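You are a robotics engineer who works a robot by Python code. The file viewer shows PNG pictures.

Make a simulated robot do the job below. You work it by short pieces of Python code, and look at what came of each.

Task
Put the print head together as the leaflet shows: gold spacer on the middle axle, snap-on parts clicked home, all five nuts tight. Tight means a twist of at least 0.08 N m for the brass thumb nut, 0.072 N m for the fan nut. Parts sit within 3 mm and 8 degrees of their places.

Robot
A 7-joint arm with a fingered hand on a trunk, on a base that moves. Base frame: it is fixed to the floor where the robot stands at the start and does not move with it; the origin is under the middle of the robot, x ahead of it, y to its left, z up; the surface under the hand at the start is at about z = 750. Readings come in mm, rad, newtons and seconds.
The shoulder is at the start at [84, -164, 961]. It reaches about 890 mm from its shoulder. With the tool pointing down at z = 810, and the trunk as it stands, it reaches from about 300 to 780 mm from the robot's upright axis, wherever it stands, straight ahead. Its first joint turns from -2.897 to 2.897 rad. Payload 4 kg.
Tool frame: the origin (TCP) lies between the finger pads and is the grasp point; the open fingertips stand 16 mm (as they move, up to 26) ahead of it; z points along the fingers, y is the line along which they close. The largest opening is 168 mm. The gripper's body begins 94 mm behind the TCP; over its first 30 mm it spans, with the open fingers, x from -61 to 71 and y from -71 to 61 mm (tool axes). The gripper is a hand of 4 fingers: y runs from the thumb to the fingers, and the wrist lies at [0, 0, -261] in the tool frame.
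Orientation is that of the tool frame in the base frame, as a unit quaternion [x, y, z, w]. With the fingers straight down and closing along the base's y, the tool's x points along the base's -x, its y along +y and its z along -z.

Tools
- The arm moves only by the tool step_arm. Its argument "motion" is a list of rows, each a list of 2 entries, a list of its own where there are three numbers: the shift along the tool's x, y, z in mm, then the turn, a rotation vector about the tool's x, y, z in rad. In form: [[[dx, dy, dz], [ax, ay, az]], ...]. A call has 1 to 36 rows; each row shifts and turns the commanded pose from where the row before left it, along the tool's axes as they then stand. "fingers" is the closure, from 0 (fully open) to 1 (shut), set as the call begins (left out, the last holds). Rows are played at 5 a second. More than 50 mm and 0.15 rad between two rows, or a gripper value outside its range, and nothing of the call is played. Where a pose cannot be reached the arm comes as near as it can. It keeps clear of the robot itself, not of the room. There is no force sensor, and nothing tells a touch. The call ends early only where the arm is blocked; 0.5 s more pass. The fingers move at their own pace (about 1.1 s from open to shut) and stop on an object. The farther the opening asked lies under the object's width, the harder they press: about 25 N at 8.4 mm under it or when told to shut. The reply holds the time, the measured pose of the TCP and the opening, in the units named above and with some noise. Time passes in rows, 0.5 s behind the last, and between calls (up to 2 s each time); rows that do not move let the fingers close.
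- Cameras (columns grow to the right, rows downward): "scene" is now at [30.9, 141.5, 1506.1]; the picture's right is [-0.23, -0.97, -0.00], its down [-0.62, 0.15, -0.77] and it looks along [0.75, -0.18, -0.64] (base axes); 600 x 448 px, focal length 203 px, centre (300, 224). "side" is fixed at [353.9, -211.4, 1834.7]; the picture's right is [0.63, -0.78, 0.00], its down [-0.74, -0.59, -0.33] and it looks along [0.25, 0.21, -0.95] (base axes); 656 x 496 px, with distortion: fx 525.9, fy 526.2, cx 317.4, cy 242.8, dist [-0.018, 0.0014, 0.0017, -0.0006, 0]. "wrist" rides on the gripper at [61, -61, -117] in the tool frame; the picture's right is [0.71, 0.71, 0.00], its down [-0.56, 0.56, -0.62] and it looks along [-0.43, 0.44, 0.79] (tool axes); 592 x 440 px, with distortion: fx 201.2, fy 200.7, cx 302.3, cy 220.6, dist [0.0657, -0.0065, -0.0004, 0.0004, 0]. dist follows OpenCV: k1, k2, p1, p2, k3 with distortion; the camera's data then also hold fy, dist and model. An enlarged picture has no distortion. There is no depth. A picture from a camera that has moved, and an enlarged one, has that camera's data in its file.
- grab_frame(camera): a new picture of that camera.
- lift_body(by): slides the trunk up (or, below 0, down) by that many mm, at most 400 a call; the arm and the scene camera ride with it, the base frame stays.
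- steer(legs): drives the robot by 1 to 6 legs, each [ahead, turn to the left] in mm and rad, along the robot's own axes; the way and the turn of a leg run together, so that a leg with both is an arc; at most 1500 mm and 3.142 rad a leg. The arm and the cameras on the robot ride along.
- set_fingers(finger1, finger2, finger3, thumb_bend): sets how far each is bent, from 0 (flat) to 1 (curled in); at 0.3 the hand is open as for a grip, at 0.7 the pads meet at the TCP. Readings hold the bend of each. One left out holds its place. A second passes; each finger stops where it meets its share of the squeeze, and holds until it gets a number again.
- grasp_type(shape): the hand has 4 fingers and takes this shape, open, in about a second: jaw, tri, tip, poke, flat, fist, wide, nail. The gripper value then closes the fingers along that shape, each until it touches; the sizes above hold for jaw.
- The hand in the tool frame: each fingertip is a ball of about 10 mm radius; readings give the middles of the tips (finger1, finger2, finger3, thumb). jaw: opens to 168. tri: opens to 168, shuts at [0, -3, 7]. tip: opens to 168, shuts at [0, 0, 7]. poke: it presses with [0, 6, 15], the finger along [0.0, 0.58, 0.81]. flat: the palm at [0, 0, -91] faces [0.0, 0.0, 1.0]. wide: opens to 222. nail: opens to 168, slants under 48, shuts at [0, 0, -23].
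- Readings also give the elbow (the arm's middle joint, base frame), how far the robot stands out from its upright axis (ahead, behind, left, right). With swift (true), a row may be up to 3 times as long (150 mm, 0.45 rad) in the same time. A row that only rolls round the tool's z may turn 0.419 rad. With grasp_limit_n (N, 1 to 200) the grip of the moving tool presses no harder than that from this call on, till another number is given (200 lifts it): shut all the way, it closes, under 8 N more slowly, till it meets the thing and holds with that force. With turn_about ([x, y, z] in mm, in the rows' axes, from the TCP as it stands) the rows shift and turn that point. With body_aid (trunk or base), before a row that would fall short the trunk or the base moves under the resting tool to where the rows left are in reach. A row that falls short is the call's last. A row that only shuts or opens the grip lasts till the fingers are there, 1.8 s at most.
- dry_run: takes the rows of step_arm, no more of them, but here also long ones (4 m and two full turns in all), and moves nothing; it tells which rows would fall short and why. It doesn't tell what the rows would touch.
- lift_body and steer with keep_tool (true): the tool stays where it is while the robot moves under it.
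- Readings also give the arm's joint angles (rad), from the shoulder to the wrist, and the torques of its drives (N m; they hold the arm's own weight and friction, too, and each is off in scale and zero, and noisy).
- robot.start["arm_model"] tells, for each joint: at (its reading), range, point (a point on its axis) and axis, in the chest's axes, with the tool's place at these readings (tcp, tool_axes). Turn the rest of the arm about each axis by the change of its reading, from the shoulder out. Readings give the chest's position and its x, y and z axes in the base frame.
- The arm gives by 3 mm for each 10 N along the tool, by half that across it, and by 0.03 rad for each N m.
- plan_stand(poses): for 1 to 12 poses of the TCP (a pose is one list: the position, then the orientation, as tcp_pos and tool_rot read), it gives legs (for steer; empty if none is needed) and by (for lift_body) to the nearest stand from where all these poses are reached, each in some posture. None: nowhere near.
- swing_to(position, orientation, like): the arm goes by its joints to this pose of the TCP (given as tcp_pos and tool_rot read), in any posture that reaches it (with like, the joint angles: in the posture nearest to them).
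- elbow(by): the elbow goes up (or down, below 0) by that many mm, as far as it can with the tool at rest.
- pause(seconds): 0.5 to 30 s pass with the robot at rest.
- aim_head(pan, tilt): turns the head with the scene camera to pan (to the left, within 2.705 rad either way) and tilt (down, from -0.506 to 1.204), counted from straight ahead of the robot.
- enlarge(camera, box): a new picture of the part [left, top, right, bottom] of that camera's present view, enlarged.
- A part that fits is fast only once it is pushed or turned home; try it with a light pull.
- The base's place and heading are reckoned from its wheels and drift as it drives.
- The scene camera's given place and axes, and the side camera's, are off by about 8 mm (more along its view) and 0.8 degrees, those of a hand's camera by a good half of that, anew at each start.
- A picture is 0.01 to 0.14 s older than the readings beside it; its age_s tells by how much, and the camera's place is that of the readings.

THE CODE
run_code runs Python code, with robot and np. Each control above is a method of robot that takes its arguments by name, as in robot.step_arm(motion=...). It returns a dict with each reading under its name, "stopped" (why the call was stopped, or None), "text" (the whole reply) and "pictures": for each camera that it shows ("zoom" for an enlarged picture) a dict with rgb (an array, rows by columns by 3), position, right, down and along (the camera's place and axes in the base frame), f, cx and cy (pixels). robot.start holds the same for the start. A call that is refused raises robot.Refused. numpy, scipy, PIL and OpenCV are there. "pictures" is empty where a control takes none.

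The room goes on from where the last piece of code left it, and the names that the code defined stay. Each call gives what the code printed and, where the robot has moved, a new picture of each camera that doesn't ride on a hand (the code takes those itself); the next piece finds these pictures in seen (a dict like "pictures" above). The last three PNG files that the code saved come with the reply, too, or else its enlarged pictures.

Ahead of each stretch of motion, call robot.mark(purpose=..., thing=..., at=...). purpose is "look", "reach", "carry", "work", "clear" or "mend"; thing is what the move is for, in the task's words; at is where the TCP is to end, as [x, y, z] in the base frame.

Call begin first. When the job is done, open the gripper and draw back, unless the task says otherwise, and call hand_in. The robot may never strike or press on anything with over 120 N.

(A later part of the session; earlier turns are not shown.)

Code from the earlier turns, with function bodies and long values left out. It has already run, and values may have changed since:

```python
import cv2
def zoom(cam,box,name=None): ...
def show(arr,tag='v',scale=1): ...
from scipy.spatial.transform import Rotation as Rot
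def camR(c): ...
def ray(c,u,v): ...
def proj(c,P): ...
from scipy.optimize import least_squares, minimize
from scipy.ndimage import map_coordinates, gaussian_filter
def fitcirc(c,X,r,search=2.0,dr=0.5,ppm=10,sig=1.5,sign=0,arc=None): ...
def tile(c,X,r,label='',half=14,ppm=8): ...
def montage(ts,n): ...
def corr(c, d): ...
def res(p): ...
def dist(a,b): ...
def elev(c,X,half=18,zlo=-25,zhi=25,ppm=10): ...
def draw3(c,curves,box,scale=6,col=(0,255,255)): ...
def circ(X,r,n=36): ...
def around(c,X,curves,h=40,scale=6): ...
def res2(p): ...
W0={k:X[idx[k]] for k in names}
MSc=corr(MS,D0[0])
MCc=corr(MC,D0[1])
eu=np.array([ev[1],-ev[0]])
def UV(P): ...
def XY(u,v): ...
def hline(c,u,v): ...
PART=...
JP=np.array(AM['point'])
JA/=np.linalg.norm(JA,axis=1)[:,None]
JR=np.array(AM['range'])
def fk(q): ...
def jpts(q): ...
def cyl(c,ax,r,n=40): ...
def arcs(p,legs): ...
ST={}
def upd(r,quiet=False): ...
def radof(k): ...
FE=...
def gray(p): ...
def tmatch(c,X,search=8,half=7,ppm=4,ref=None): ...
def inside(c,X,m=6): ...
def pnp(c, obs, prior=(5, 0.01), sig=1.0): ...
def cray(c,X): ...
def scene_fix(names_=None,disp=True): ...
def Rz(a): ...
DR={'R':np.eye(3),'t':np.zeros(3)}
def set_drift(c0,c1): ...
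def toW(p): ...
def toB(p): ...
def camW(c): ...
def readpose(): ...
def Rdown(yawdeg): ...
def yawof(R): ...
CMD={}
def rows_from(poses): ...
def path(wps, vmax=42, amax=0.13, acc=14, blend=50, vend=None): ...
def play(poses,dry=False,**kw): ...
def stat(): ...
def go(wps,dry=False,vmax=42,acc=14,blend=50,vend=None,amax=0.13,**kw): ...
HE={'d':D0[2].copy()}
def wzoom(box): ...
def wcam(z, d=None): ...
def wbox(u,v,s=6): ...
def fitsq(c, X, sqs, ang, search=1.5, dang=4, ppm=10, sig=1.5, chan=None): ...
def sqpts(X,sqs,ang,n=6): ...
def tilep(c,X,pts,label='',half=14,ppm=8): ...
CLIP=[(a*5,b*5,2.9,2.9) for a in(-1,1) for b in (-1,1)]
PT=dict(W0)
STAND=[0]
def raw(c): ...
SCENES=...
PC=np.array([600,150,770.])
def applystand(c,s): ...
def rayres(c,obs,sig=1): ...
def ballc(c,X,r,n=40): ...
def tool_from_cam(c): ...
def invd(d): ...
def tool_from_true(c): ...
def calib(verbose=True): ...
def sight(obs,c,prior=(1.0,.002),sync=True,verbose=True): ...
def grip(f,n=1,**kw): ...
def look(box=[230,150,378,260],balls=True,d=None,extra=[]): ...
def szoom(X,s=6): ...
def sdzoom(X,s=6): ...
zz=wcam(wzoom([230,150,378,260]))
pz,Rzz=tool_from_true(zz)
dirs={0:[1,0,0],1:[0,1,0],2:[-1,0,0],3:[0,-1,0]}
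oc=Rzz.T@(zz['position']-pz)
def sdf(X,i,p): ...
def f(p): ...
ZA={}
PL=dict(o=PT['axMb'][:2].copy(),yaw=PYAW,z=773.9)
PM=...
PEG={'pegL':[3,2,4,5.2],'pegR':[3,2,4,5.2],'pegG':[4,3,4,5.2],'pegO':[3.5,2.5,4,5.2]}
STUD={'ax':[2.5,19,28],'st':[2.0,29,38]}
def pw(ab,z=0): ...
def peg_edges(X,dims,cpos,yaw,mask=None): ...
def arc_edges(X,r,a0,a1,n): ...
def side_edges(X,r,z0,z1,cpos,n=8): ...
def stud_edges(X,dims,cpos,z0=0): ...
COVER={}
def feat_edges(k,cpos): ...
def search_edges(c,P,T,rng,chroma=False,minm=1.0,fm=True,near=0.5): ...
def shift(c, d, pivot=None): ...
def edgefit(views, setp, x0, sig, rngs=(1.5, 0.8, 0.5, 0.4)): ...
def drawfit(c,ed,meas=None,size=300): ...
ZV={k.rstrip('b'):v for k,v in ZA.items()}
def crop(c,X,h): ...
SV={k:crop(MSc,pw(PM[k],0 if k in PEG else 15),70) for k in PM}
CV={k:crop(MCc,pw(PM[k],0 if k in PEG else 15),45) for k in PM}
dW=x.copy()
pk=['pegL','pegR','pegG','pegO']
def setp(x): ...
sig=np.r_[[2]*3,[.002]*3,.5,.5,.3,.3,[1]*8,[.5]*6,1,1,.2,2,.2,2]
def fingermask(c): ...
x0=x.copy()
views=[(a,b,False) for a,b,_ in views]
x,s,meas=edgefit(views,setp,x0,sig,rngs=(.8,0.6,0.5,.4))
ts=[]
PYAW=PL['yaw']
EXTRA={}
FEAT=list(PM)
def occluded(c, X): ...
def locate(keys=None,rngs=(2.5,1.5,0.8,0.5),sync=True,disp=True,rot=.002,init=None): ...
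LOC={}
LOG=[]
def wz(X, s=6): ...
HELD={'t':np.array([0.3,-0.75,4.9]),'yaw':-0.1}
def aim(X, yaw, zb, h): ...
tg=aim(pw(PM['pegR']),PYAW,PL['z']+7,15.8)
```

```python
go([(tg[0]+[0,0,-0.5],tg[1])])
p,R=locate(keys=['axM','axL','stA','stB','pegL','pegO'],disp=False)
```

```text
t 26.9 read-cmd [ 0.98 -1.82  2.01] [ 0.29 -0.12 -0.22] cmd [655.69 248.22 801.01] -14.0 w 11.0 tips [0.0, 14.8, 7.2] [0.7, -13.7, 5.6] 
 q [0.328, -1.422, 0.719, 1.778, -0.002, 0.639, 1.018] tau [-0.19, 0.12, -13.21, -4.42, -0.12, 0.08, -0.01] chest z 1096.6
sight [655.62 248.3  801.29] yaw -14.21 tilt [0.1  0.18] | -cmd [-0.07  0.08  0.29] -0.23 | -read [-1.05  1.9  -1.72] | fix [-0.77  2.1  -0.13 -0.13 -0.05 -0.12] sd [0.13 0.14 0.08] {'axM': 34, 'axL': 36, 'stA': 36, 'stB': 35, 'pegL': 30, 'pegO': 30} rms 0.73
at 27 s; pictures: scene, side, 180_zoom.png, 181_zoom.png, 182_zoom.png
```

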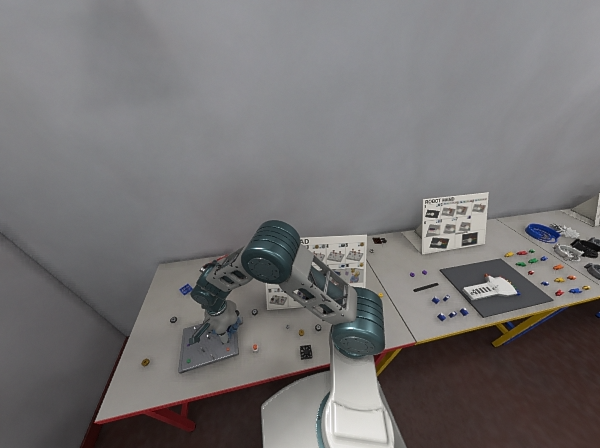

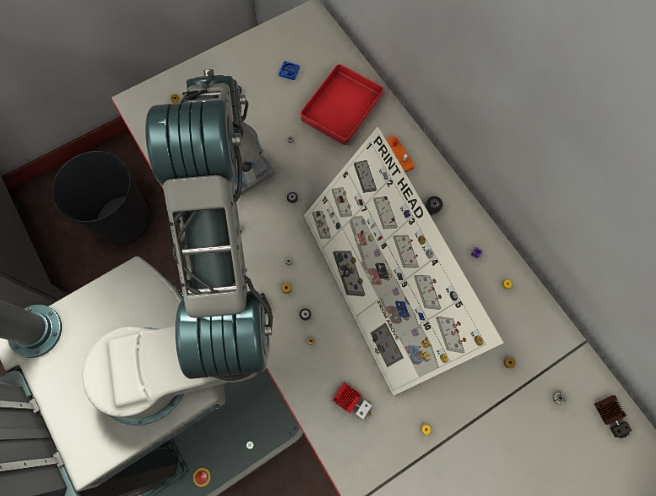

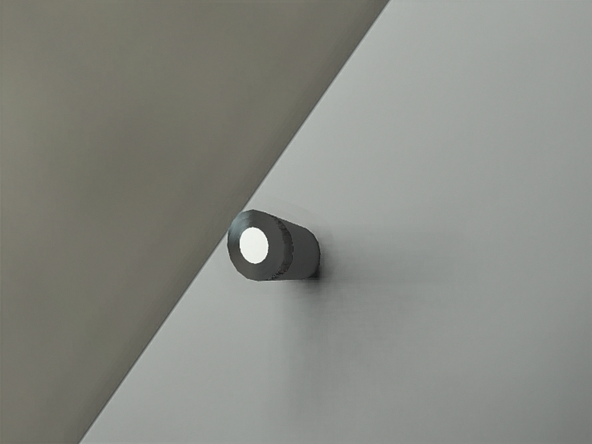

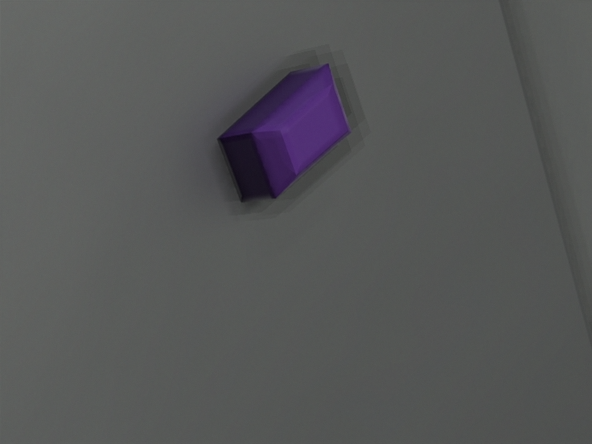

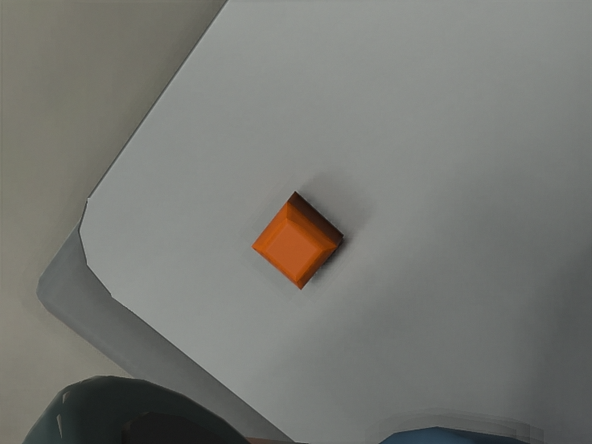

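```python
robot.mark(purpose='work',thing='purple clip',at=toB(np.r_[tg[0][:2],794]).round(0).tolist())
def down(dz,step=1.5,**kw):
    n=max(1,int(np.ceil(abs(dz)/step))); p=CMD['p'].copy(); R=CMD['R']
    r=play([(p-[0,0,dz*(i+1)/n],R) for i in range(n)],**kw); stat(); return r
def inhand(s=6,scale=1.5):
    z=wzoom(wbox(300,205,s)); show(z['rgb'],'hand',scale); return z
h0=wzoom(wbox(300,205))
down(CMD['p'][2]-794.0)
p,R=locate(keys=['axM','axL','stA','stB','pegL','pegO'],disp=False,sync=False)
h1=wzoom(wbox(300,205)); show(np.hstack([h0['rgb'],h1['rgb']]),'hand',1.5)
```

```text
t 28.2 read-cmd [ 1.85 -2.09  1.11] [ 0.29 -0.12  0.01] cmd [655.62 248.3  794.  ] -14.2 w 11.1 tips [0.2, 13.8, 5.9] [0.7, -13.7, 5.6] 
 q [0.325, -1.417, 0.738, 1.777, -0.003, 0.623, 1.016] tau [-0.13, 0.15, -13.06, -4.23, 0.22, -0.49, 0.01] chest z 1096.6
sight [654.27 247.25 793.86] yaw -14.63 tilt [ 1.69 -0.48] | -cmd [-1.35 -1.04 -0.14] -0.42 | -read [-3.19  1.05 -1.26] | fix [-4.32  4.26 -2.11 -0.77 -1.65 -0.53] sd [0.23 0.26 0.16] {'axM': 26, 'axL': 22, 'stA': 21, 'stB': 23, 'pegO': 21} rms 1.45
at 28 s; pictures: scene, side, hand_48.png
```

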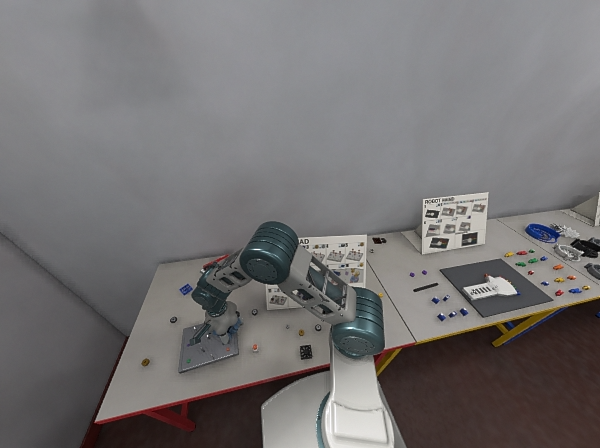

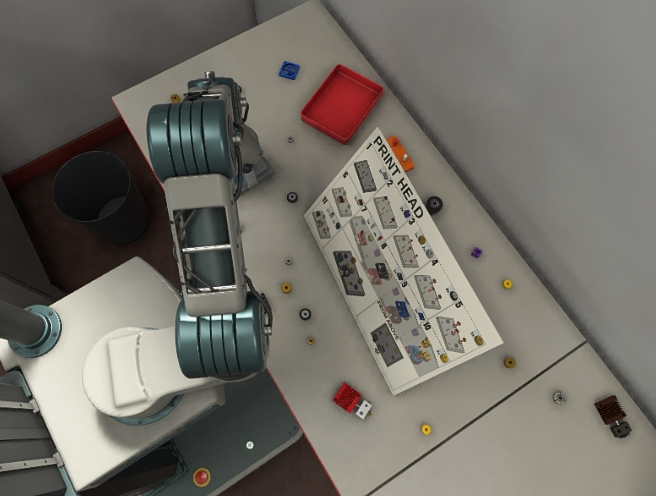

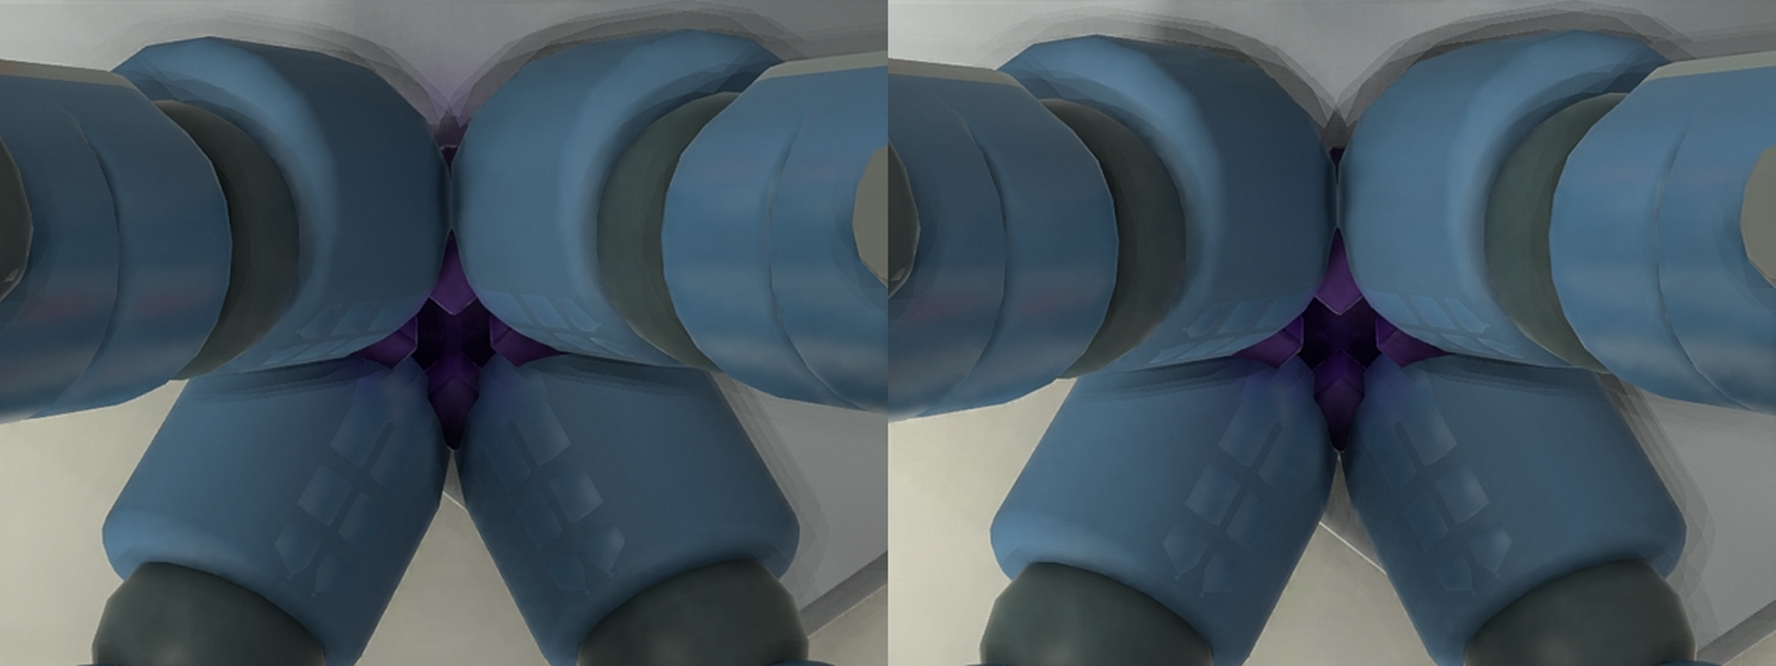

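```python
def gradimg(c,sig):
    key='_g%d'%sig
    if key not in c:
        im=c['rgb'].astype(np.float32); c[key]=(cv2.Sobel(cv2.GaussianBlur(im,(0,0),sig),-1,1,0),cv2.Sobel(cv2.GaussianBlur(im,(0,0),sig),-1,0,1))
    return c[key]
def coarse(zs,eds,centre,rxy=4,rz=2,step=0.4):
    g=np.arange(-rxy,rxy+.01,step); gz=np.arange(-rz,rz+.01,0.5) if rz else [0.]; G=np.array(np.meshgrid(g,g,gz)).reshape(3,-1).T+centre; tot=np.zeros(len(G))
    for z,ed in zip(zs,eds):
        P,T,M=ed(z['position']+centre); P=P[M][::2];T=T[M][::2]; gx,gy=gradimg(z,2); h,w_=z['rgb'].shape[:2]; fm=fingermask(z)
        uv=proj(z,P-centre); t=proj(z,P-centre+T*.1)-uv; t/=np.linalg.norm(t,axis=1)[:,None]
        Q=proj(z,(P[None]-G[:,None]).reshape(-1,3)).reshape(len(G),len(P),2); i=Q[...,1].astype(int).clip(0,h-1); j=Q[...,0].astype(int).clip(0,w_-1)
        m=np.linalg.norm(-gx[i,j]*t[None,:,1,None]+gy[i,j]*t[None,:,0,None],axis=-1)*~fm[i,j]
        tot+=np.sqrt(np.minimum(m,60)).mean(1)
    return G[np.argmax(tot)]
def locate(keys=None,rngs=(0.9,0.6,0.5,0.4),sync=True,disp=True,rot=.002,rxy=4,rz=2.5,skip=()):
    w=robot.grab_frame(camera='wrist')['pictures']['wrist']; cw=wcam(w); zs=[];eds=[]; used=[]
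    init=LOC.get('bias',np.zeros(3)); ci=shift(cw,init)
    for k in (keys or FEAT+list(EXTRA)):
        if k in skip: continue
        if k in EXTRA: X,ed=EXTRA[k]
        else: X=pw(PM[k],2 if k in PEG else (COVER.get(k,0)+STUD[k[:2]][1])/2); ed=(lambda cp,k=k:feat_edges(k,cp))
        if not inside(ci,X,8) or (keys is None and (occluded(ci,X) or np.linalg.norm(X-cw['position'])>300)): continue
        P=ed(ci['position'])[0]; uv=proj(ci,P); ext=(uv.max(0)-uv.min(0))+16; s_=min(6,592/ext[0],440/ext[1])
        z=wcam(wzoom(wbox(*(uv.max(0)+uv.min(0))/2,s_)))
        P,_,M=ed(ci['position']); uv=proj(z,P[M]-init).astype(int); fm=fingermask(z)
        if fm[uv[:,1].clip(0,fm.shape[0]-1),uv[:,0].clip(0,fm.shape[1]-1)].mean()>0.7: continue
        zs.append(z); eds.append(ed); used.append(k)
    c0=coarse(zs,eds,init,rxy,rz)
    views=[((lambda x,z=z:shift(z,x)),ed,False) for z,ed in zip(zs,eds)]
    x,s,meas=edgefit(views,lambda x:None,np.r_[c0,0,0,0],np.r_[[2.]*3,[rot]*3],rngs=rngs)
    ct=shift(cw,x); p,R=tool_from_true(ct); sd=np.sqrt(np.diag(np.linalg.inv(s.jac.T@s.jac))); rms=np.sqrt(np.mean(s.fun[6:]**2))
    print('sight',p,'yaw',round(yawof(R),2),'tilt',R[:2,2]*57.3,'| -cmd',p-CMD['p'],round((yawof(R)-yawof(CMD['R'])+180)%360-180,2),'| -read',p-readpose()[0],'\n   fix',x*[1,1,1,57.3,57.3,57.3],'sd',sd[:3],{k:int(m[2].sum()) for k,m in zip(used,meas)},'rms',rms.round(2))
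    im=montage([drawfit(cam(x),ed,m,200 if disp else 110) for (cam,ed,_),m in zip(views,meas)],min(8,len(views))); show(im,'loc')
    LOC.update(x=x,p=p,R=R,w=w,cam=ct,rms=rms,im=im)
    if rms<1.05:
        LOC['bias']=0.5*LOC.get('bias',x[:3])+0.5*x[:3]
        LOG.append(dict(cam=raw(w),stand=STAND[0],true=raw(ct),tcp=np.array(ST['tcp_pos']),rot=np.array(ST['tool_rot']),n=len(used),q=np.array(ST['joint angles'])))
    elif sync: raise RuntimeError('poor fit')
    if sync: CMD['p']=p.copy(); CMD['R']=Rdown(yawof(R))
    return p,R
LOG.pop(); LOC['bias']=np.array([-.8,2,0])
p,R=locate(sync=False)
```

```text
sight [655.72 248.13 794.52] yaw -14.17 tilt [0.12 0.15] | -cmd [ 0.1  -0.17  0.52] 0.04 | -read [-1.74  1.92 -0.59] 
   fix [-0.17  3.46  0.55 -0.15 -0.09 -0.06] sd [0.13 0.13 0.08] {'axM': 36, 'axL': 35, 'stA': 36, 'stB': 36, 'pegL': 30, 'pegO': 30} rms 0.66
at 28 s; pictures: loc_49.png
```

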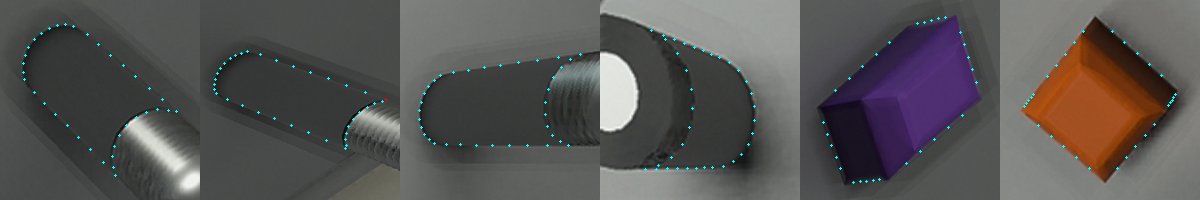

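```python
down(5.0,step=2)
p,R=locate(sync=False,disp=False)
h2=wzoom(wbox(300,205)); show(np.hstack([h1['rgb'],h2['rgb']]),'hand',1.2)
```

```text
t 29.0 read-cmd [ 1.15 -1.99  5.51] [ 0.45 -0.14  0.17] cmd [655.62 248.3  789.  ] -14.2 w 11.3 tips [0.2, 13.8, 5.9] [0.7, -13.7, 5.6] 
 q [0.325, -1.417, 0.742, 1.777, -0.002, 0.618, 1.016] tau [-0.53, 0.91, -9.29, -3.16, 0.31, -0.6, -0.01] chest z 1098.0
sight [655.86 247.96 793.32] yaw -14.2 tilt [0.26 0.2 ] | -cmd [ 0.24 -0.34  4.32] 0.01 | -read [-0.91  1.65 -1.19] 
   fix [-1.08  2.01  0.12 -0.25 -0.15 -0.06] sd [0.13 0.12 0.08] {'axM': 36, 'axL': 35, 'stA': 36, 'stB': 36, 'pegL': 30, 'pegO': 28} rms 0.65
at 29 s; pictures: scene, side, loc_50.png, hand_51.png
```

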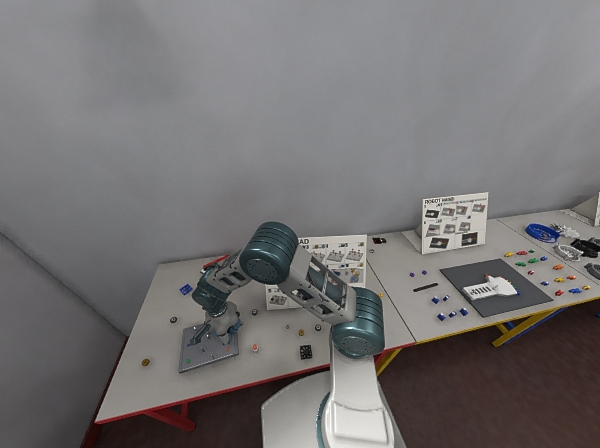

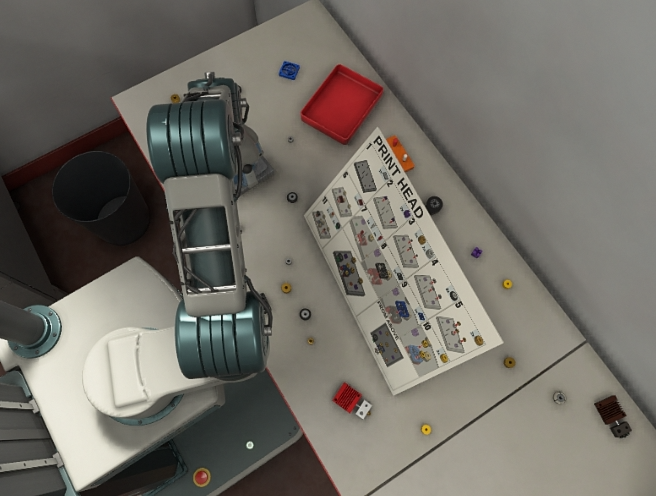

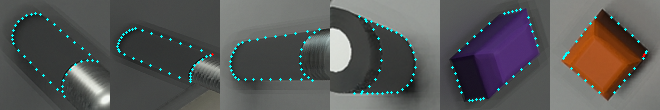

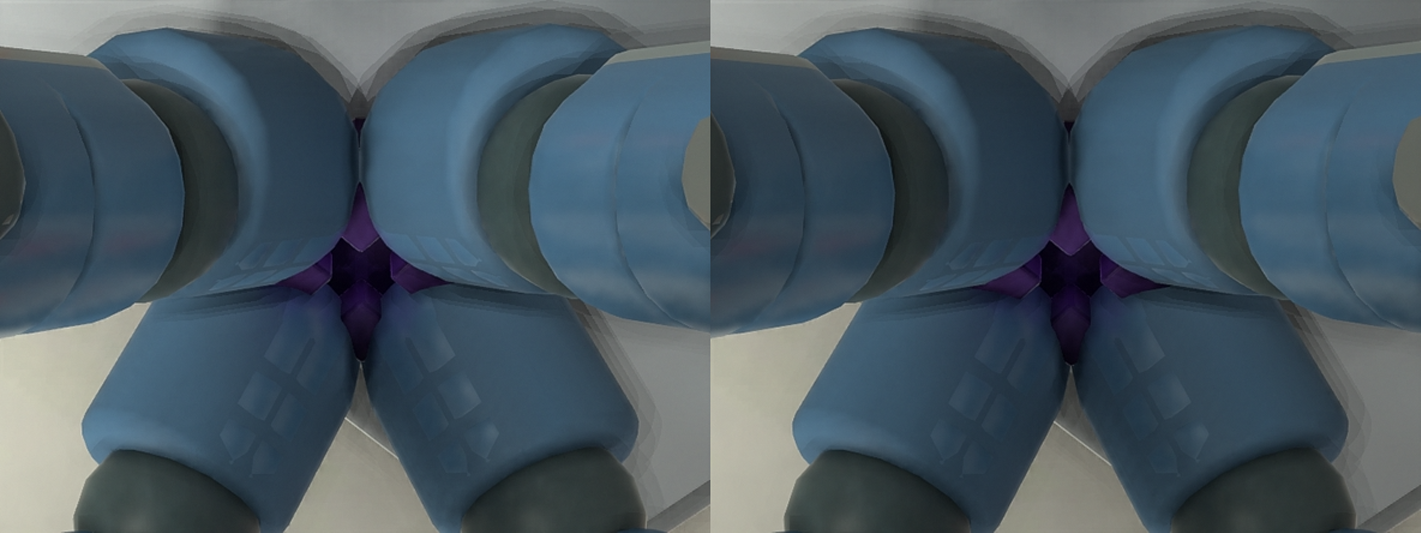

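```python
down(-7.3,step=3)
p,R=locate(sync=False,disp=False)
h3=wzoom(wbox(300,205)); show(np.hstack([h2['rgb'],h3['rgb']]),'hand',1.2)
```

```text
t 30.1 read-cmd [ 1.05 -1.79 -1.09] [ 0.29 -0.12  0.1 ] cmd [655.62 248.3  796.3 ] -14.2 w 11.3 tips [0.2, 13.8, 5.9] [0.7, -13.7, 5.6] 
 q [0.323, -1.417, 0.737, 1.78, -0.002, 0.621, 1.016] tau [-0.33, 0.08, -14.0, -4.69, 0.07, -0.14, 0.02] chest z 1098.2
sight [655.8  247.95 794.26] yaw -14.2 tilt [0.13 0.11] | -cmd [ 0.18 -0.35 -2.04] 0.01 | -read [-0.86  1.45 -0.95] 
   fix [-1.57  1.68  0.32 -0.11 -0.14 -0.1 ] sd [0.13 0.13 0.08] {'axM': 36, 'axL': 35, 'stA': 36, 'stB': 36, 'pegL': 30, 'pegO': 28} rms 0.6
at 30 s; pictures: scene, side, loc_52.png, hand_53.png
```

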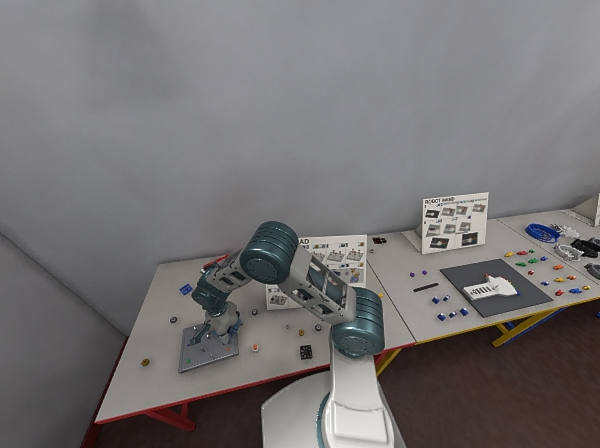

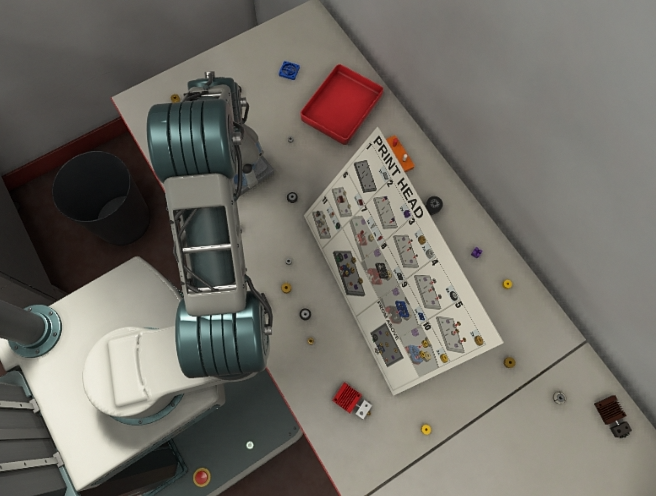

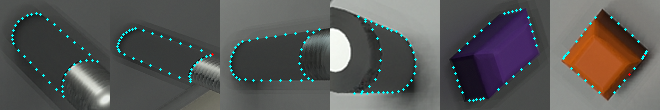

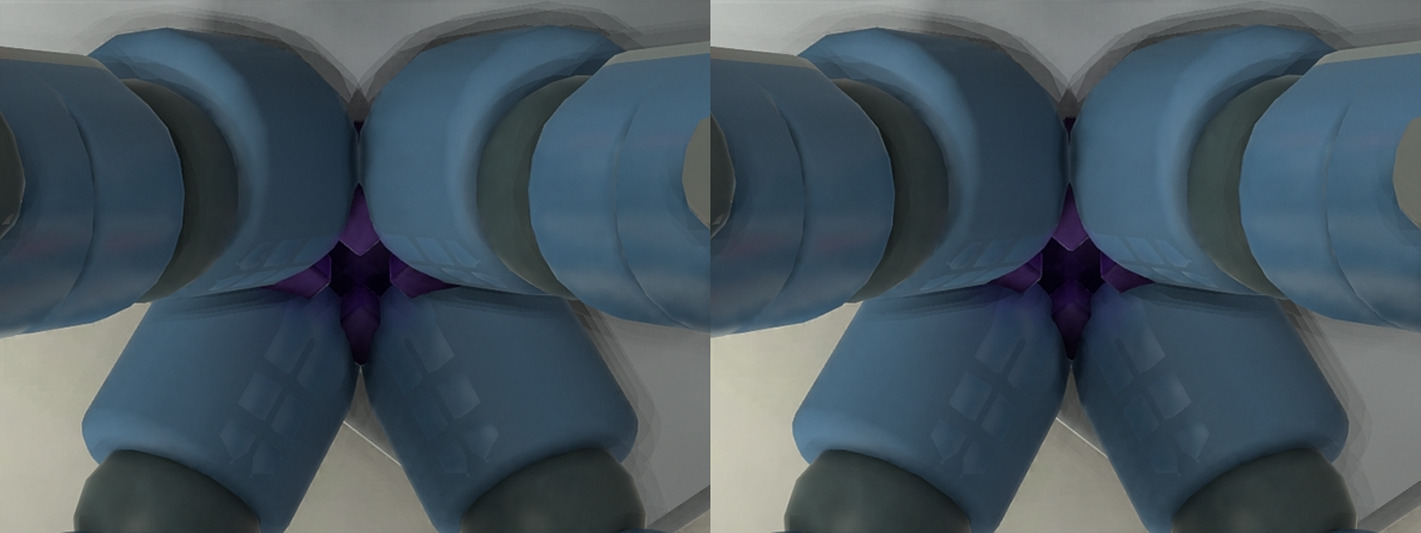

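```python
robot.mark(purpose='clear',thing='purple clip',at=toB(np.r_[CMD['p'][:2],840]).round(0).tolist())
grip(0.82)
go([(np.r_[CMD['p'][:2],840],None)],vmax=16,acc=7)
p,R=locate(skip=['pegR'],disp=False,sync=False)
z=wz(pw(PM['pegR'],10))
def box_edges(X,hx,hy,yaw,cpos,z0,z1,n=5):
    # near bottom edges of an upright box
    R=Rz(np.radians(yaw)); cs=np.array([[hx,hy,z0],[-hx,hy,z0],[-hx,-hy,z0],[hx,-hy,z0]])@R.T+X; P=[];T=[];M=[]
    for i in range(4):
        a,b=cs[i],cs[(i+1)%4]; t=(b-a)/np.linalg.norm(b-a)
        for s_ in np.linspace(.2,.8,n): P.append(a+(b-a)*s_); T.append(t); M.append(np.cross(t,[0,0,1])@(cpos-a)>0)
    return np.array(P),np.array(T),np.array(M)
def rect_edges(X,sqs,yaw,n=3):
    P=[];T=[]
    for a,b,hx,hy in sqs:
        for t in np.linspace(-.6,.6,n): P+=[(a+hx,b+t*hy,0),(a-hx,b+t*hy,0),(a+t*hx,b+hy,0),(a+t*hx,b-hy,0)]; T+=[(0,1,0),(0,1,0),(1,0,0),(1,0,0)]
    R=Rz(np.radians(yaw)); return np.array(P)@R.T+X,np.array(T,float)@R.T,np.ones(len(P),bool)
zd=sdzoom(pw(PM['pegR'],10))
ts=[]
for c_ in (z,zd):
    X2,a,s=fitsq(c_,pw(PM['pegR'],15.8),CLIP,PYAW); print(X2-pw(PM['pegR'],15.8),a); ts.append(tilep(c_,X2,sqpts(X2,CLIP,a),'',half=20,ppm=12))
    d=(c_['position']-X2); print('  ray',d/d[2])
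show(montage(ts,2),'seat')
z=zoom('scene',[410,185,500,260]); show(z['rgb'],'wedge',1.3)
```

```text
t 31.1 read-cmd [ 1.65 -2.09 -0.19] [ 0.36 -0.21  0.1 ] cmd [655.62 248.3  796.3 ] -14.2 w 32.1 tips [-0.7, 24.4, 6.7] [-0.5, -24.6, 6.0] 
 q [0.323, -1.415, 0.735, 1.778, -0.002, 0.623, 1.016] tau [-0.65, 0.11, -13.17, -4.37, -0.05, 0.04, 0.03] chest z 1098.3
 tips [[24.2, 0.2, 5.6], [-0.7, 24.4, 6.7], [-24.5, -0.1, 6.0], [-0.5, -24.6, 6.0]] bend [0.63, 0.63, 0.63, 0.62]
t 32.6 read-cmd [ 2.04 -0.83  0.02] [ 0.29 -0.12  0.1 ] cmd [655.62 248.3  840.  ] -14.2 w 32.2 tips [-0.7, 24.4, 6.7] [-0.5, -24.6, 6.0] 
 q [0.321, -1.414, 0.618, 1.791, -0.002, 0.73, 1.018] tau [-0.71, -0.06, -13.08, -4.61, 0.0, 0.08, 0.03] chest z 1098.3
sight [656.07 248.25 839.34] yaw -14.19 tilt [0.13 0.23] | -cmd [ 0.45 -0.05 -0.66] 0.02 | -read [-1.59  0.79 -0.68] 
   fix [-0.8   3.17 -0.05 -0.04 -0.01 -0.13] sd [0.2  0.17 0.1 ] {'axM': 36, 'axL': 35, 'stA': 35, 'stB': 32, 'pegL': 30, 'pegO': 30} rms 0.58
[-0.04 -0.05  0.  ] -13.923306949768765
  ray [-0.24  0.42  1.  ]
[ 0.68 -0.16  0.  ] -20.35318060682835
  ray [-0.29 -0.44  1.  ]
at 33 s; pictures: scene, side, loc_54.png, seat_55.png, wedge_56.png
```

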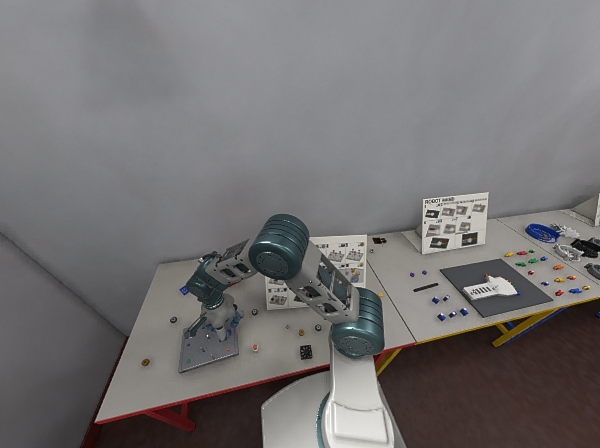

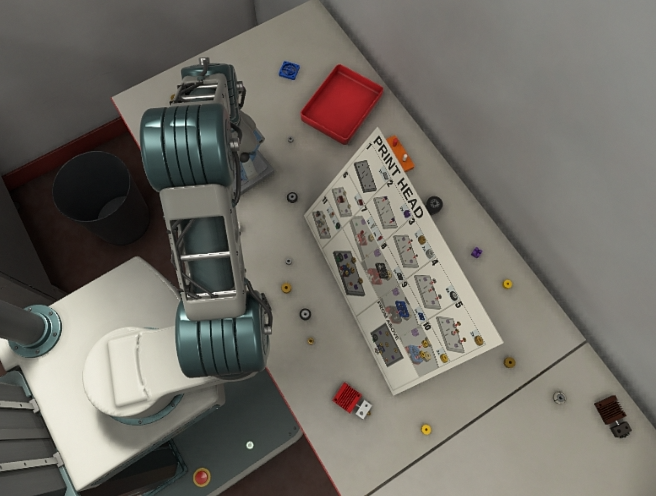

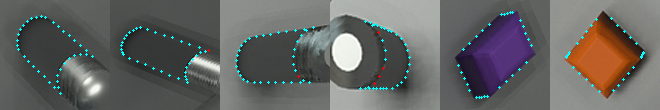

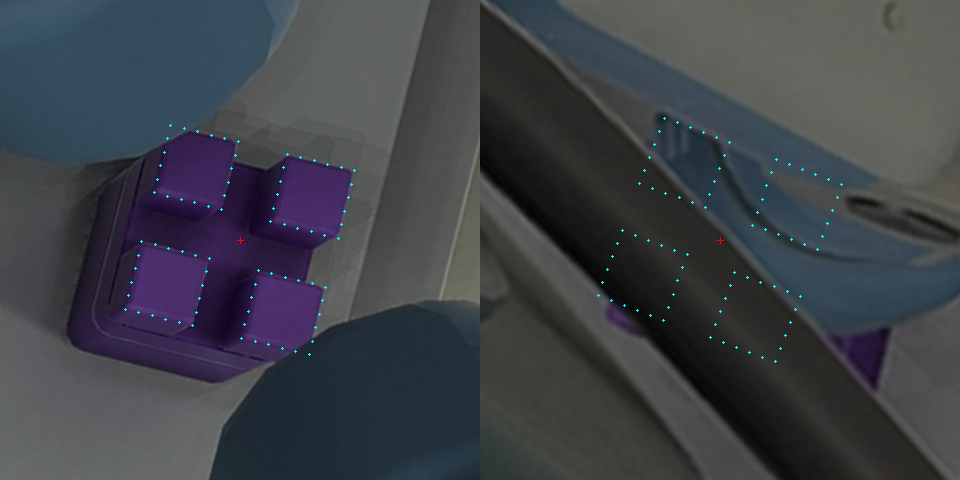

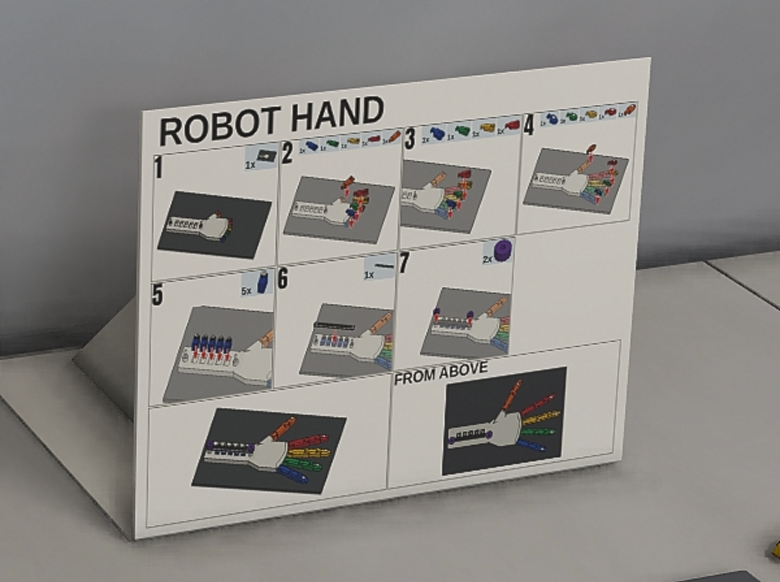

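```python
for (u,v),lab in (((1075,245),'closed'),):
    d=Rzz.T@ray(zz,u/2,v/2)[1]; print(lab,oc+d*(-13-oc[1])/d[1])
wn=wcam(LOC['w']); 
def knuckle(rho):  # reading radius -> knuckle (radius,z), two-link finger
    base=np.array([40,-92.]); tip=np.array([rho+3.8,8.3]); L1,L2=62,52
    d=tip-base; D=np.linalg.norm(d); a=(L1*L1-L2*L2+D*D)/(2*D); h=np.sqrt(max(L1*L1-a*a,0)); e=d/D
    return base,base+a*e+h*np.array([e[1],-e[0]]),tip
print(knuckle(14.3)[1],knuckle(25)[1])
def hand_spheres(rho=25,spare=False):
    out=[]
    for i,e in dirs.items():
        e=np.array(e,float); b,k,t=knuckle(rho)
        if spare and i in (0,2): b,k,t=np.array([40,-92.]),np.array([84,-50.]),np.array([124,-13.])
        for A,B,r in ((b,k,15),(k,t,13)):
            for s_ in np.linspace(0,1,6): q=A+(B-A)*s_; out.append(np.r_[e*q[0]+[0,0,q[1]],r])
        out.append(np.r_[e*k[0]+[0,0,k[1]],17]); out.append(np.r_[e*36+[0,0,-118],24])
    out+=[[0,0,-125,42],[0,0,-160,36],[0,0,-185,36],[0,0,-210,36],[61,-61,-119,16],[50,-50,-140,14],[35,-35,-158,14]]
    return np.array(out,float)
def link_spheres():
    out=[]; fa=JP[5]-JP[4]; fa/=np.linalg.norm(fa); fe=JP[4]-JP[3]; fe[2]=0; L_=np.linalg.norm(fe); fe/=L_; side=np.cross([0,0,1.],fe)
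    for s_ in np.linspace(20,L_,9):
        for zz_ in (10,-35):
            for y in (-12,12): out.append((3,JP[4]-fe*s_+[0,0,zz_]+side*y,27))
    for a in np.linspace(0,2*np.pi,10,endpoint=False):
        for zz_ in (22,-15,-52): out.append((3,JP[4]+[25*np.cos(a),25*np.sin(a),zz_],13))
    for s_ in (-50,-25,0,20): out.append((4,JP[5]+JA[5]*s_,33))
    for s_ in (-50,-20,10): out.append((5,JP[5]+JA[5]*s_+[0,0,-40],30))
    for s_ in (-25,0,25): out.append((2,JP[3]+JA[3]*s_,52))
    return out
LS=link_spheres()
def chestW():
    return toW(ST['chest position']),DR['R']@np.array(ST['chest axes']).T
def arm_spheres(q,chest=None,rho=25,spare=False):
    cp,cR=chest or chestW(); p,R,fr=fk(q); A=np.array([np.r_[cR@(fr[i][0]@X+fr[i][1])+cp,r] for i,X,r in LS])
    H=hand_spheres(rho,spare); H=np.c_[(H[:,:3]@R.T+p)@cR.T+cp,H[:,3]]; return A,H
Lo=W0['BR'].copy(); Lx=W0['BL']-W0['BR']; LW=np.linalg.norm(Lx); Lx/=LW; Ly=W0['TR']-W0['BR']; Ly-=Lx*(Ly@Lx); LH=np.linalg.norm(Ly); Ly/=LH; Ln=np.cross(Lx,Ly); Ln*=np.sign(Ln[0]); Lb=np.array([Lx[1],-Lx[0],0])
LBACK=[200]
def segd(P,a,b): t=np.clip(((P-a)@(b-a))/((b-a)@(b-a)),0,1); return np.linalg.norm(P-a-t[:,None]*(b-a),axis=1)
def leafdist(P):
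    q=np.c_[(P-Lo)@Lb,P[:,2]]; s_=(P-Lo)@Lx; top=np.array([Ly@Lb*LH,Lo[2]+Ly[2]*LH]); bot=np.array([0,Lo[2]])
    d2=np.minimum(segd(q,bot,top)-4,segd(q,bot+(top-bot)*0.7,np.array([LBACK[0],750.]))-3)
    return np.hypot(np.maximum(d2,0),np.maximum(np.maximum(-s_,s_-LW),0))
def clearance(q,chest=None,rho=25,spare=False):
    A,H=arm_spheres(q,chest,rho,spare); f=lambda S_:((leafdist(S_[:,:3])-S_[:,3]).min(),(968-S_[:,:2]@eu-S_[:,3]).min())
    return np.round(f(A)+f(H),0)   # arm-leaflet, arm-wall, hand-leaflet, hand-wall
def ik(pW,RW,q,chest=None,wt=np.ones(7),it=60):
    cp,cR=chest or chestW(); p=cR.T@(pW-cp); R=cR.T@RW; q=np.array(q,float)
    for _ in range(it):
        pc,Rc,fr=fk(q); e=np.r_[p-pc,Rot.from_matrix(R@Rc.T).as_rotvec()*300]
        if np.abs(e).max()<0.05: break
        J=np.zeros((6,7))
        for i in range(7): a=fr[i][0]@JA[i]; J[:3,i]=np.cross(a,pc-(fr[i][0]@JP[i]+fr[i][1])); J[3:,i]=a*300
        Jw=J*wt; dq=wt*(Jw.T@np.linalg.solve(Jw@Jw.T+25*np.eye(6),e)); q=np.clip(q+dq*min(1,0.2/np.abs(dq).max()),JR[:,0],JR[:,1])
    return q,np.abs(e).max()
def simulate(poses,chest=None,q=None,rho=25,spare=False):
    q=np.array(ST['joint angles']) if q is None else q; cl=[]; er=0
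    for p,R in poses:
        q,e=ik(p,R,q,chest); er=max(er,e); cl.append(clearance(q,chest,rho,spare))
    cl=np.array(cl); print('sim: end q',q,'err',round(er,1),'min clearance (arm-leaf, arm-wall, hand-leaf, hand-wall)',cl.min(0),'at end',cl[-1]); return q
A,H=arm_spheres(ST['joint angles'],rho=24.5)
zs_=szoom(CMD['p']+[0,0,190],3.6); zd=sdzoom(CMD['p']+[-20,-30,200],2.6)
show(np.hstack([cv2.resize(draw3(c_,[ballc(c_,s_[:3],s_[3],10) for s_ in np.r_[A,H]],[0,0,700,600],2),(950,712)) for c_ in (zs_,zd)]),'model')
cp,cR=chestW(); chF=(cp+np.r_[eu*140,0],cR)
for k,yaw in (('clip2',3.3),('fannut2',25),('brass3',-19),('blower',-19),('pinw',-19),('pinr',-19)):
    q,e=ik(np.r_[PART[k][:2],769 if k[:3]!='pin' else 783],Rdown(yaw),[0.4,-0.4,0.9,1.3,0,0.9,0],chF); print(k,q,round(e,1),clearance(q,chF))
```

```text
closed [ 51.48 -13.   -43.24]
[ 51.96 -31.16] [ 59.99 -33.31]
clip2 [ 0.62 -0.58  0.81  1.76  0.    0.57 -0.42] 0.0 [63. 57. 45. 18.]
fannut2 [ 0.73 -0.53  0.89  1.58  0.    0.66 -0.97] 0.0 [75. 41. 70. 18.]
brass3 [ 0.91 -0.39  0.8   1.77  0.    0.56 -0.51] 0.0 [ 26. 132.  19.  98.]
blower [ 0.39 -0.63  0.77  1.85  0.    0.52  0.25] 0.0 [44. 56. 14. 25.]
pinw [ 0.19 -0.66  0.8   1.71  0.    0.63  0.47] 0.0 [43. 42. 15. 21.]
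pinr [ 0.12 -0.65  0.85  1.62  0.    0.68  0.53] 0.0 [50. 36. 48. 17.]
at 33 s; pictures: model_57.png
```

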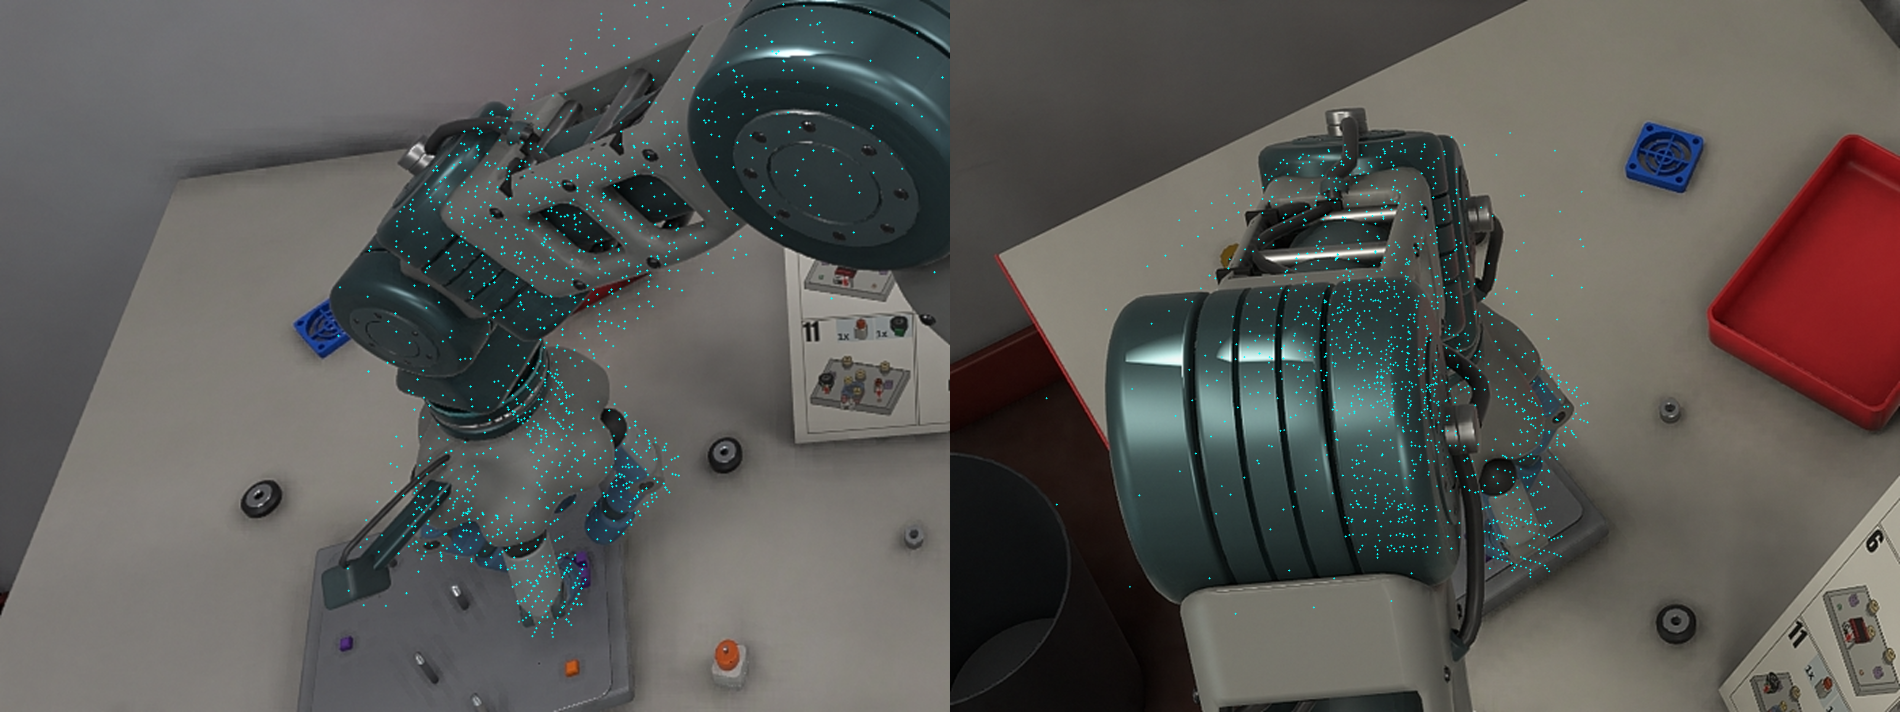

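```python
FEAT.remove('pegR')
def clipfeat(k): 
    X=pw(PM[k],15.8); return (X,lambda cp:rect_edges(X,CLIP,PL['yaw']))
EXTRA['clipR']=clipfeat('pegR')
_hs=hand_spheres
def hand_spheres(rho=25,spare=False): return np.r_[_hs(rho,spare),[[69,-69,-130,18]]]
def scene_fix(names_=None,disp=True):
    raw0=robot.grab_frame(camera='scene')['pictures']['scene']; c0=corr(camW(raw0),HE['scene'])
    ks=[k for k in (names_ or FE) if inside(c0,FE[k])]
    uv=proj(c0,np.array([FE[k] for k in ks])); todo=list(range(len(ks))); obs=[]; ts=[]; used=[]
    while todo:
        i=min(todo,key=lambda j:uv[j,0]); near=[j for j in todo if uv[j,0]<uv[i,0]+80 and abs(uv[j,1]-uv[i,1])<30]
        cu,cv_=(uv[near].min(0)+uv[near].max(0))/2
        x0=int(np.clip(cu-50,0,500)); y0=int(np.clip(cv_-37,0,373))
        z=corr(camW(zoom('scene',[x0,y0,x0+100,y0+75])),HE['scene'])
        for j in near:
            todo.remove(j); k=ks[j]; X1,mx=tmatch(z,FE[k],search=10,half=7)
            if mx<0.68: continue
            r_,sg=radof(k); X2,r2,s=fitcirc(z,X1,r_,search=0.9,dr=0,sign=sg)
            obs.append((FE[k].copy(),cray(z,X2))); used.append(k); ts.append(tile(z,X2,r2,k,half=10,ppm=5))
    d,e=pnp(c0,obs,prior=(6,.004),sig=1.5)
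    print({k:round(float(x),2) for k,x in zip(used,e)}); show(montage(ts,min(10,len(ts))),'sf')
    SCENES.append(dict(cam=raw(raw0),stand=STAND[0],obs=[o_ for o_,x in zip(obs,e) if x<1]))
    c1=corr(c0,d); a=Rot.from_matrix(camR(c1)@camR(c0).T).as_rotvec()[2]
    Pw=camR(c1)@camR(c0).T@(PC-c0['position'])+c1['position']; t=Pw-PC; t[2]=0; print('drift change',t,np.degrees(a))
    DR['t']=Rz(a)@(DR['t']-PC)+PC+t; DR['R']=Rz(a)@DR['R']
def drive(L_):
    p0,R0=readpose(); off=CMD['p']-p0; dy=yawof(CMD['R'])-yawof(R0)
    r=upd(robot.steer(legs=[[L_,0]])); STAND[0]+=1
    p,R=readpose(); CMD['p']=p+off; CMD['R']=Rdown(yawof(R)+dy)
    print('base',ST['robot x, y, heading'],UV(toW(np.r_[ST['robot x, y, heading'][:2],0]))); stat(); return r
robot.mark(purpose='reach',thing='second purple clip',at=toB(PART['clip2']+[0,0,4]).round(0).tolist())
drive(140)
scene_fix([k for k in FE if not k.startswith('fanA') and k not in('fanB','fanC','fanD')])
```

```text
base [312.5, 46.0, -0.325] [282.25 143.48]
t 34.1 read-cmd [ 2.04 -0.83  0.02] [ 0.29 -0.12  0.1 ] cmd [787.97 203.22 839.68] -14.1 w 32.1 tips [-0.7, 24.4, 6.7] [-0.5, -24.6, 6.0] 
 q [0.321, -1.414, 0.618, 1.791, -0.003, 0.73, 1.018] tau [-0.33, -0.14, -12.89, -4.47, -0.06, 0.03, 0.02] chest z 1097.2
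{'brass1': 0.07, 'wheel1': 0.12, 'gA': 0.15, 'gB': 0.0, 'gC': 0.06, 'gD': 0.07, 'wheel2': 0.08, 'spacer2': 0.22, 'fannut1': 0.1, 'hotA': 0.11, 'hotB': 0.02, 'hotH': 0.09, 'hotT': 0.03}
drift change [-0.21  0.96  0.  ] -0.1027124379915114
at 34 s; pictures: scene, side, sf_58.png
```

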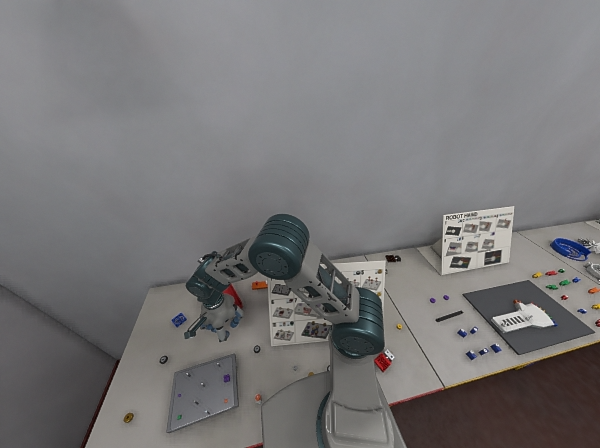

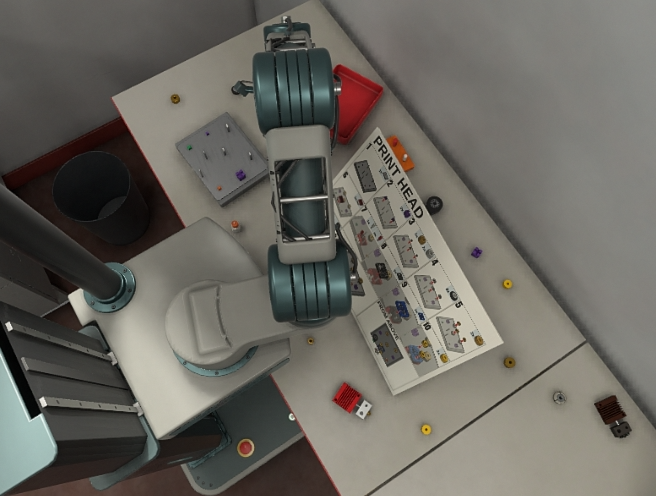

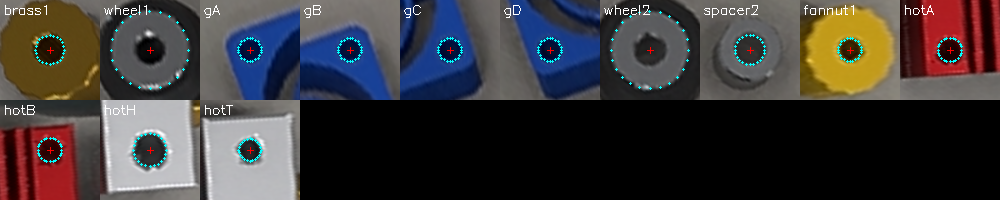

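```python
c2=PART['clip2']
wp=[(np.r_[XY(760,450),1000],-12),(np.r_[XY(850,380),1065],-8),(np.r_[XY(868,60),1065],3.3),(np.r_[XY(872,38.5),960],3.3),(np.r_[XY(872,38.5),900],3.3)]
wp=[(np.r_[XY(770,450),930],-14),(np.r_[XY(858,420),1010],-12),(np.r_[XY(866,200),1010],-5),(np.r_[XY(872,60),980],3.3),(np.r_[XY(872,38.5),880],3.3)]
ps=path(wp,blend=70); simulate(ps); play(ps,dry=True)
```

```text
sim: end q [ 0.9  -0.93  0.6   1.64  0.    0.9  -0.35] err 0.0 min clearance (arm-leaf, arm-wall, hand-leaf, hand-wall) [121.  46.  27.  24.] at end [121.  61.  27.  24.]
every row is in reach
fingertips at the last pose, as now bent (base frame): [[834.0, -225.0, 873.0], [860.0, -249.0, 872.0], [837.0, -275.0, 872.0], [810.0, -251.0, 873.0]]
at 34 s; pictures: scene, side
```

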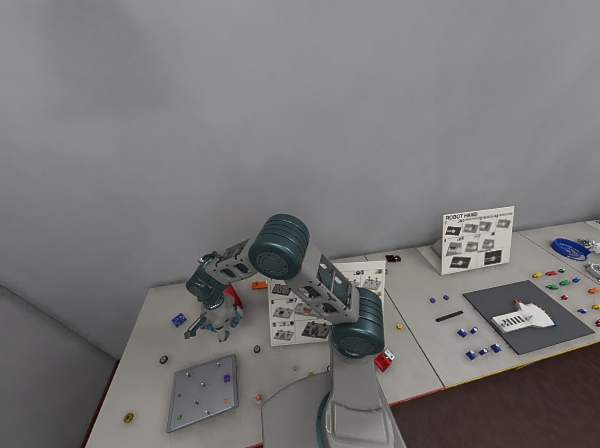

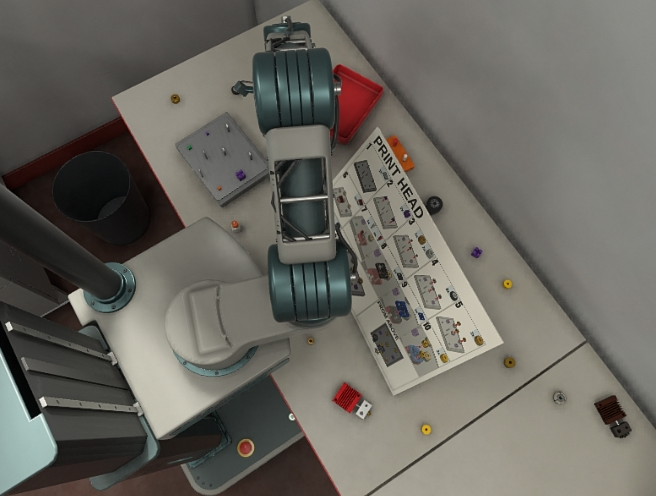

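```python
go(wp,blend=70,vmax=36)
print(clearance(ST['joint angles']))
w=robot.grab_frame(camera='wrist')['pictures']['wrist']; show(w['rgb'],'w',2)
```

```text
t 39.1 read-cmd [ 2.1   0.89 -4.33] [ 0.05 -0.01 -0.06] cmd [ 835.33 -253.15  880.  ] 3.3 w 32.1 tips [-0.7, 24.4, 6.7] [-0.5, -24.6, 6.0] 
 q [0.862, -0.89, 0.607, 1.651, 0.0, 0.881, -0.354] tau [-0.21, -0.45, -13.6, -4.85, 0.09, -0.02, 0.06] chest z 1096.5
[118.  61.  28.  23.]
at 39 s; pictures: scene, side, w_59.png
```

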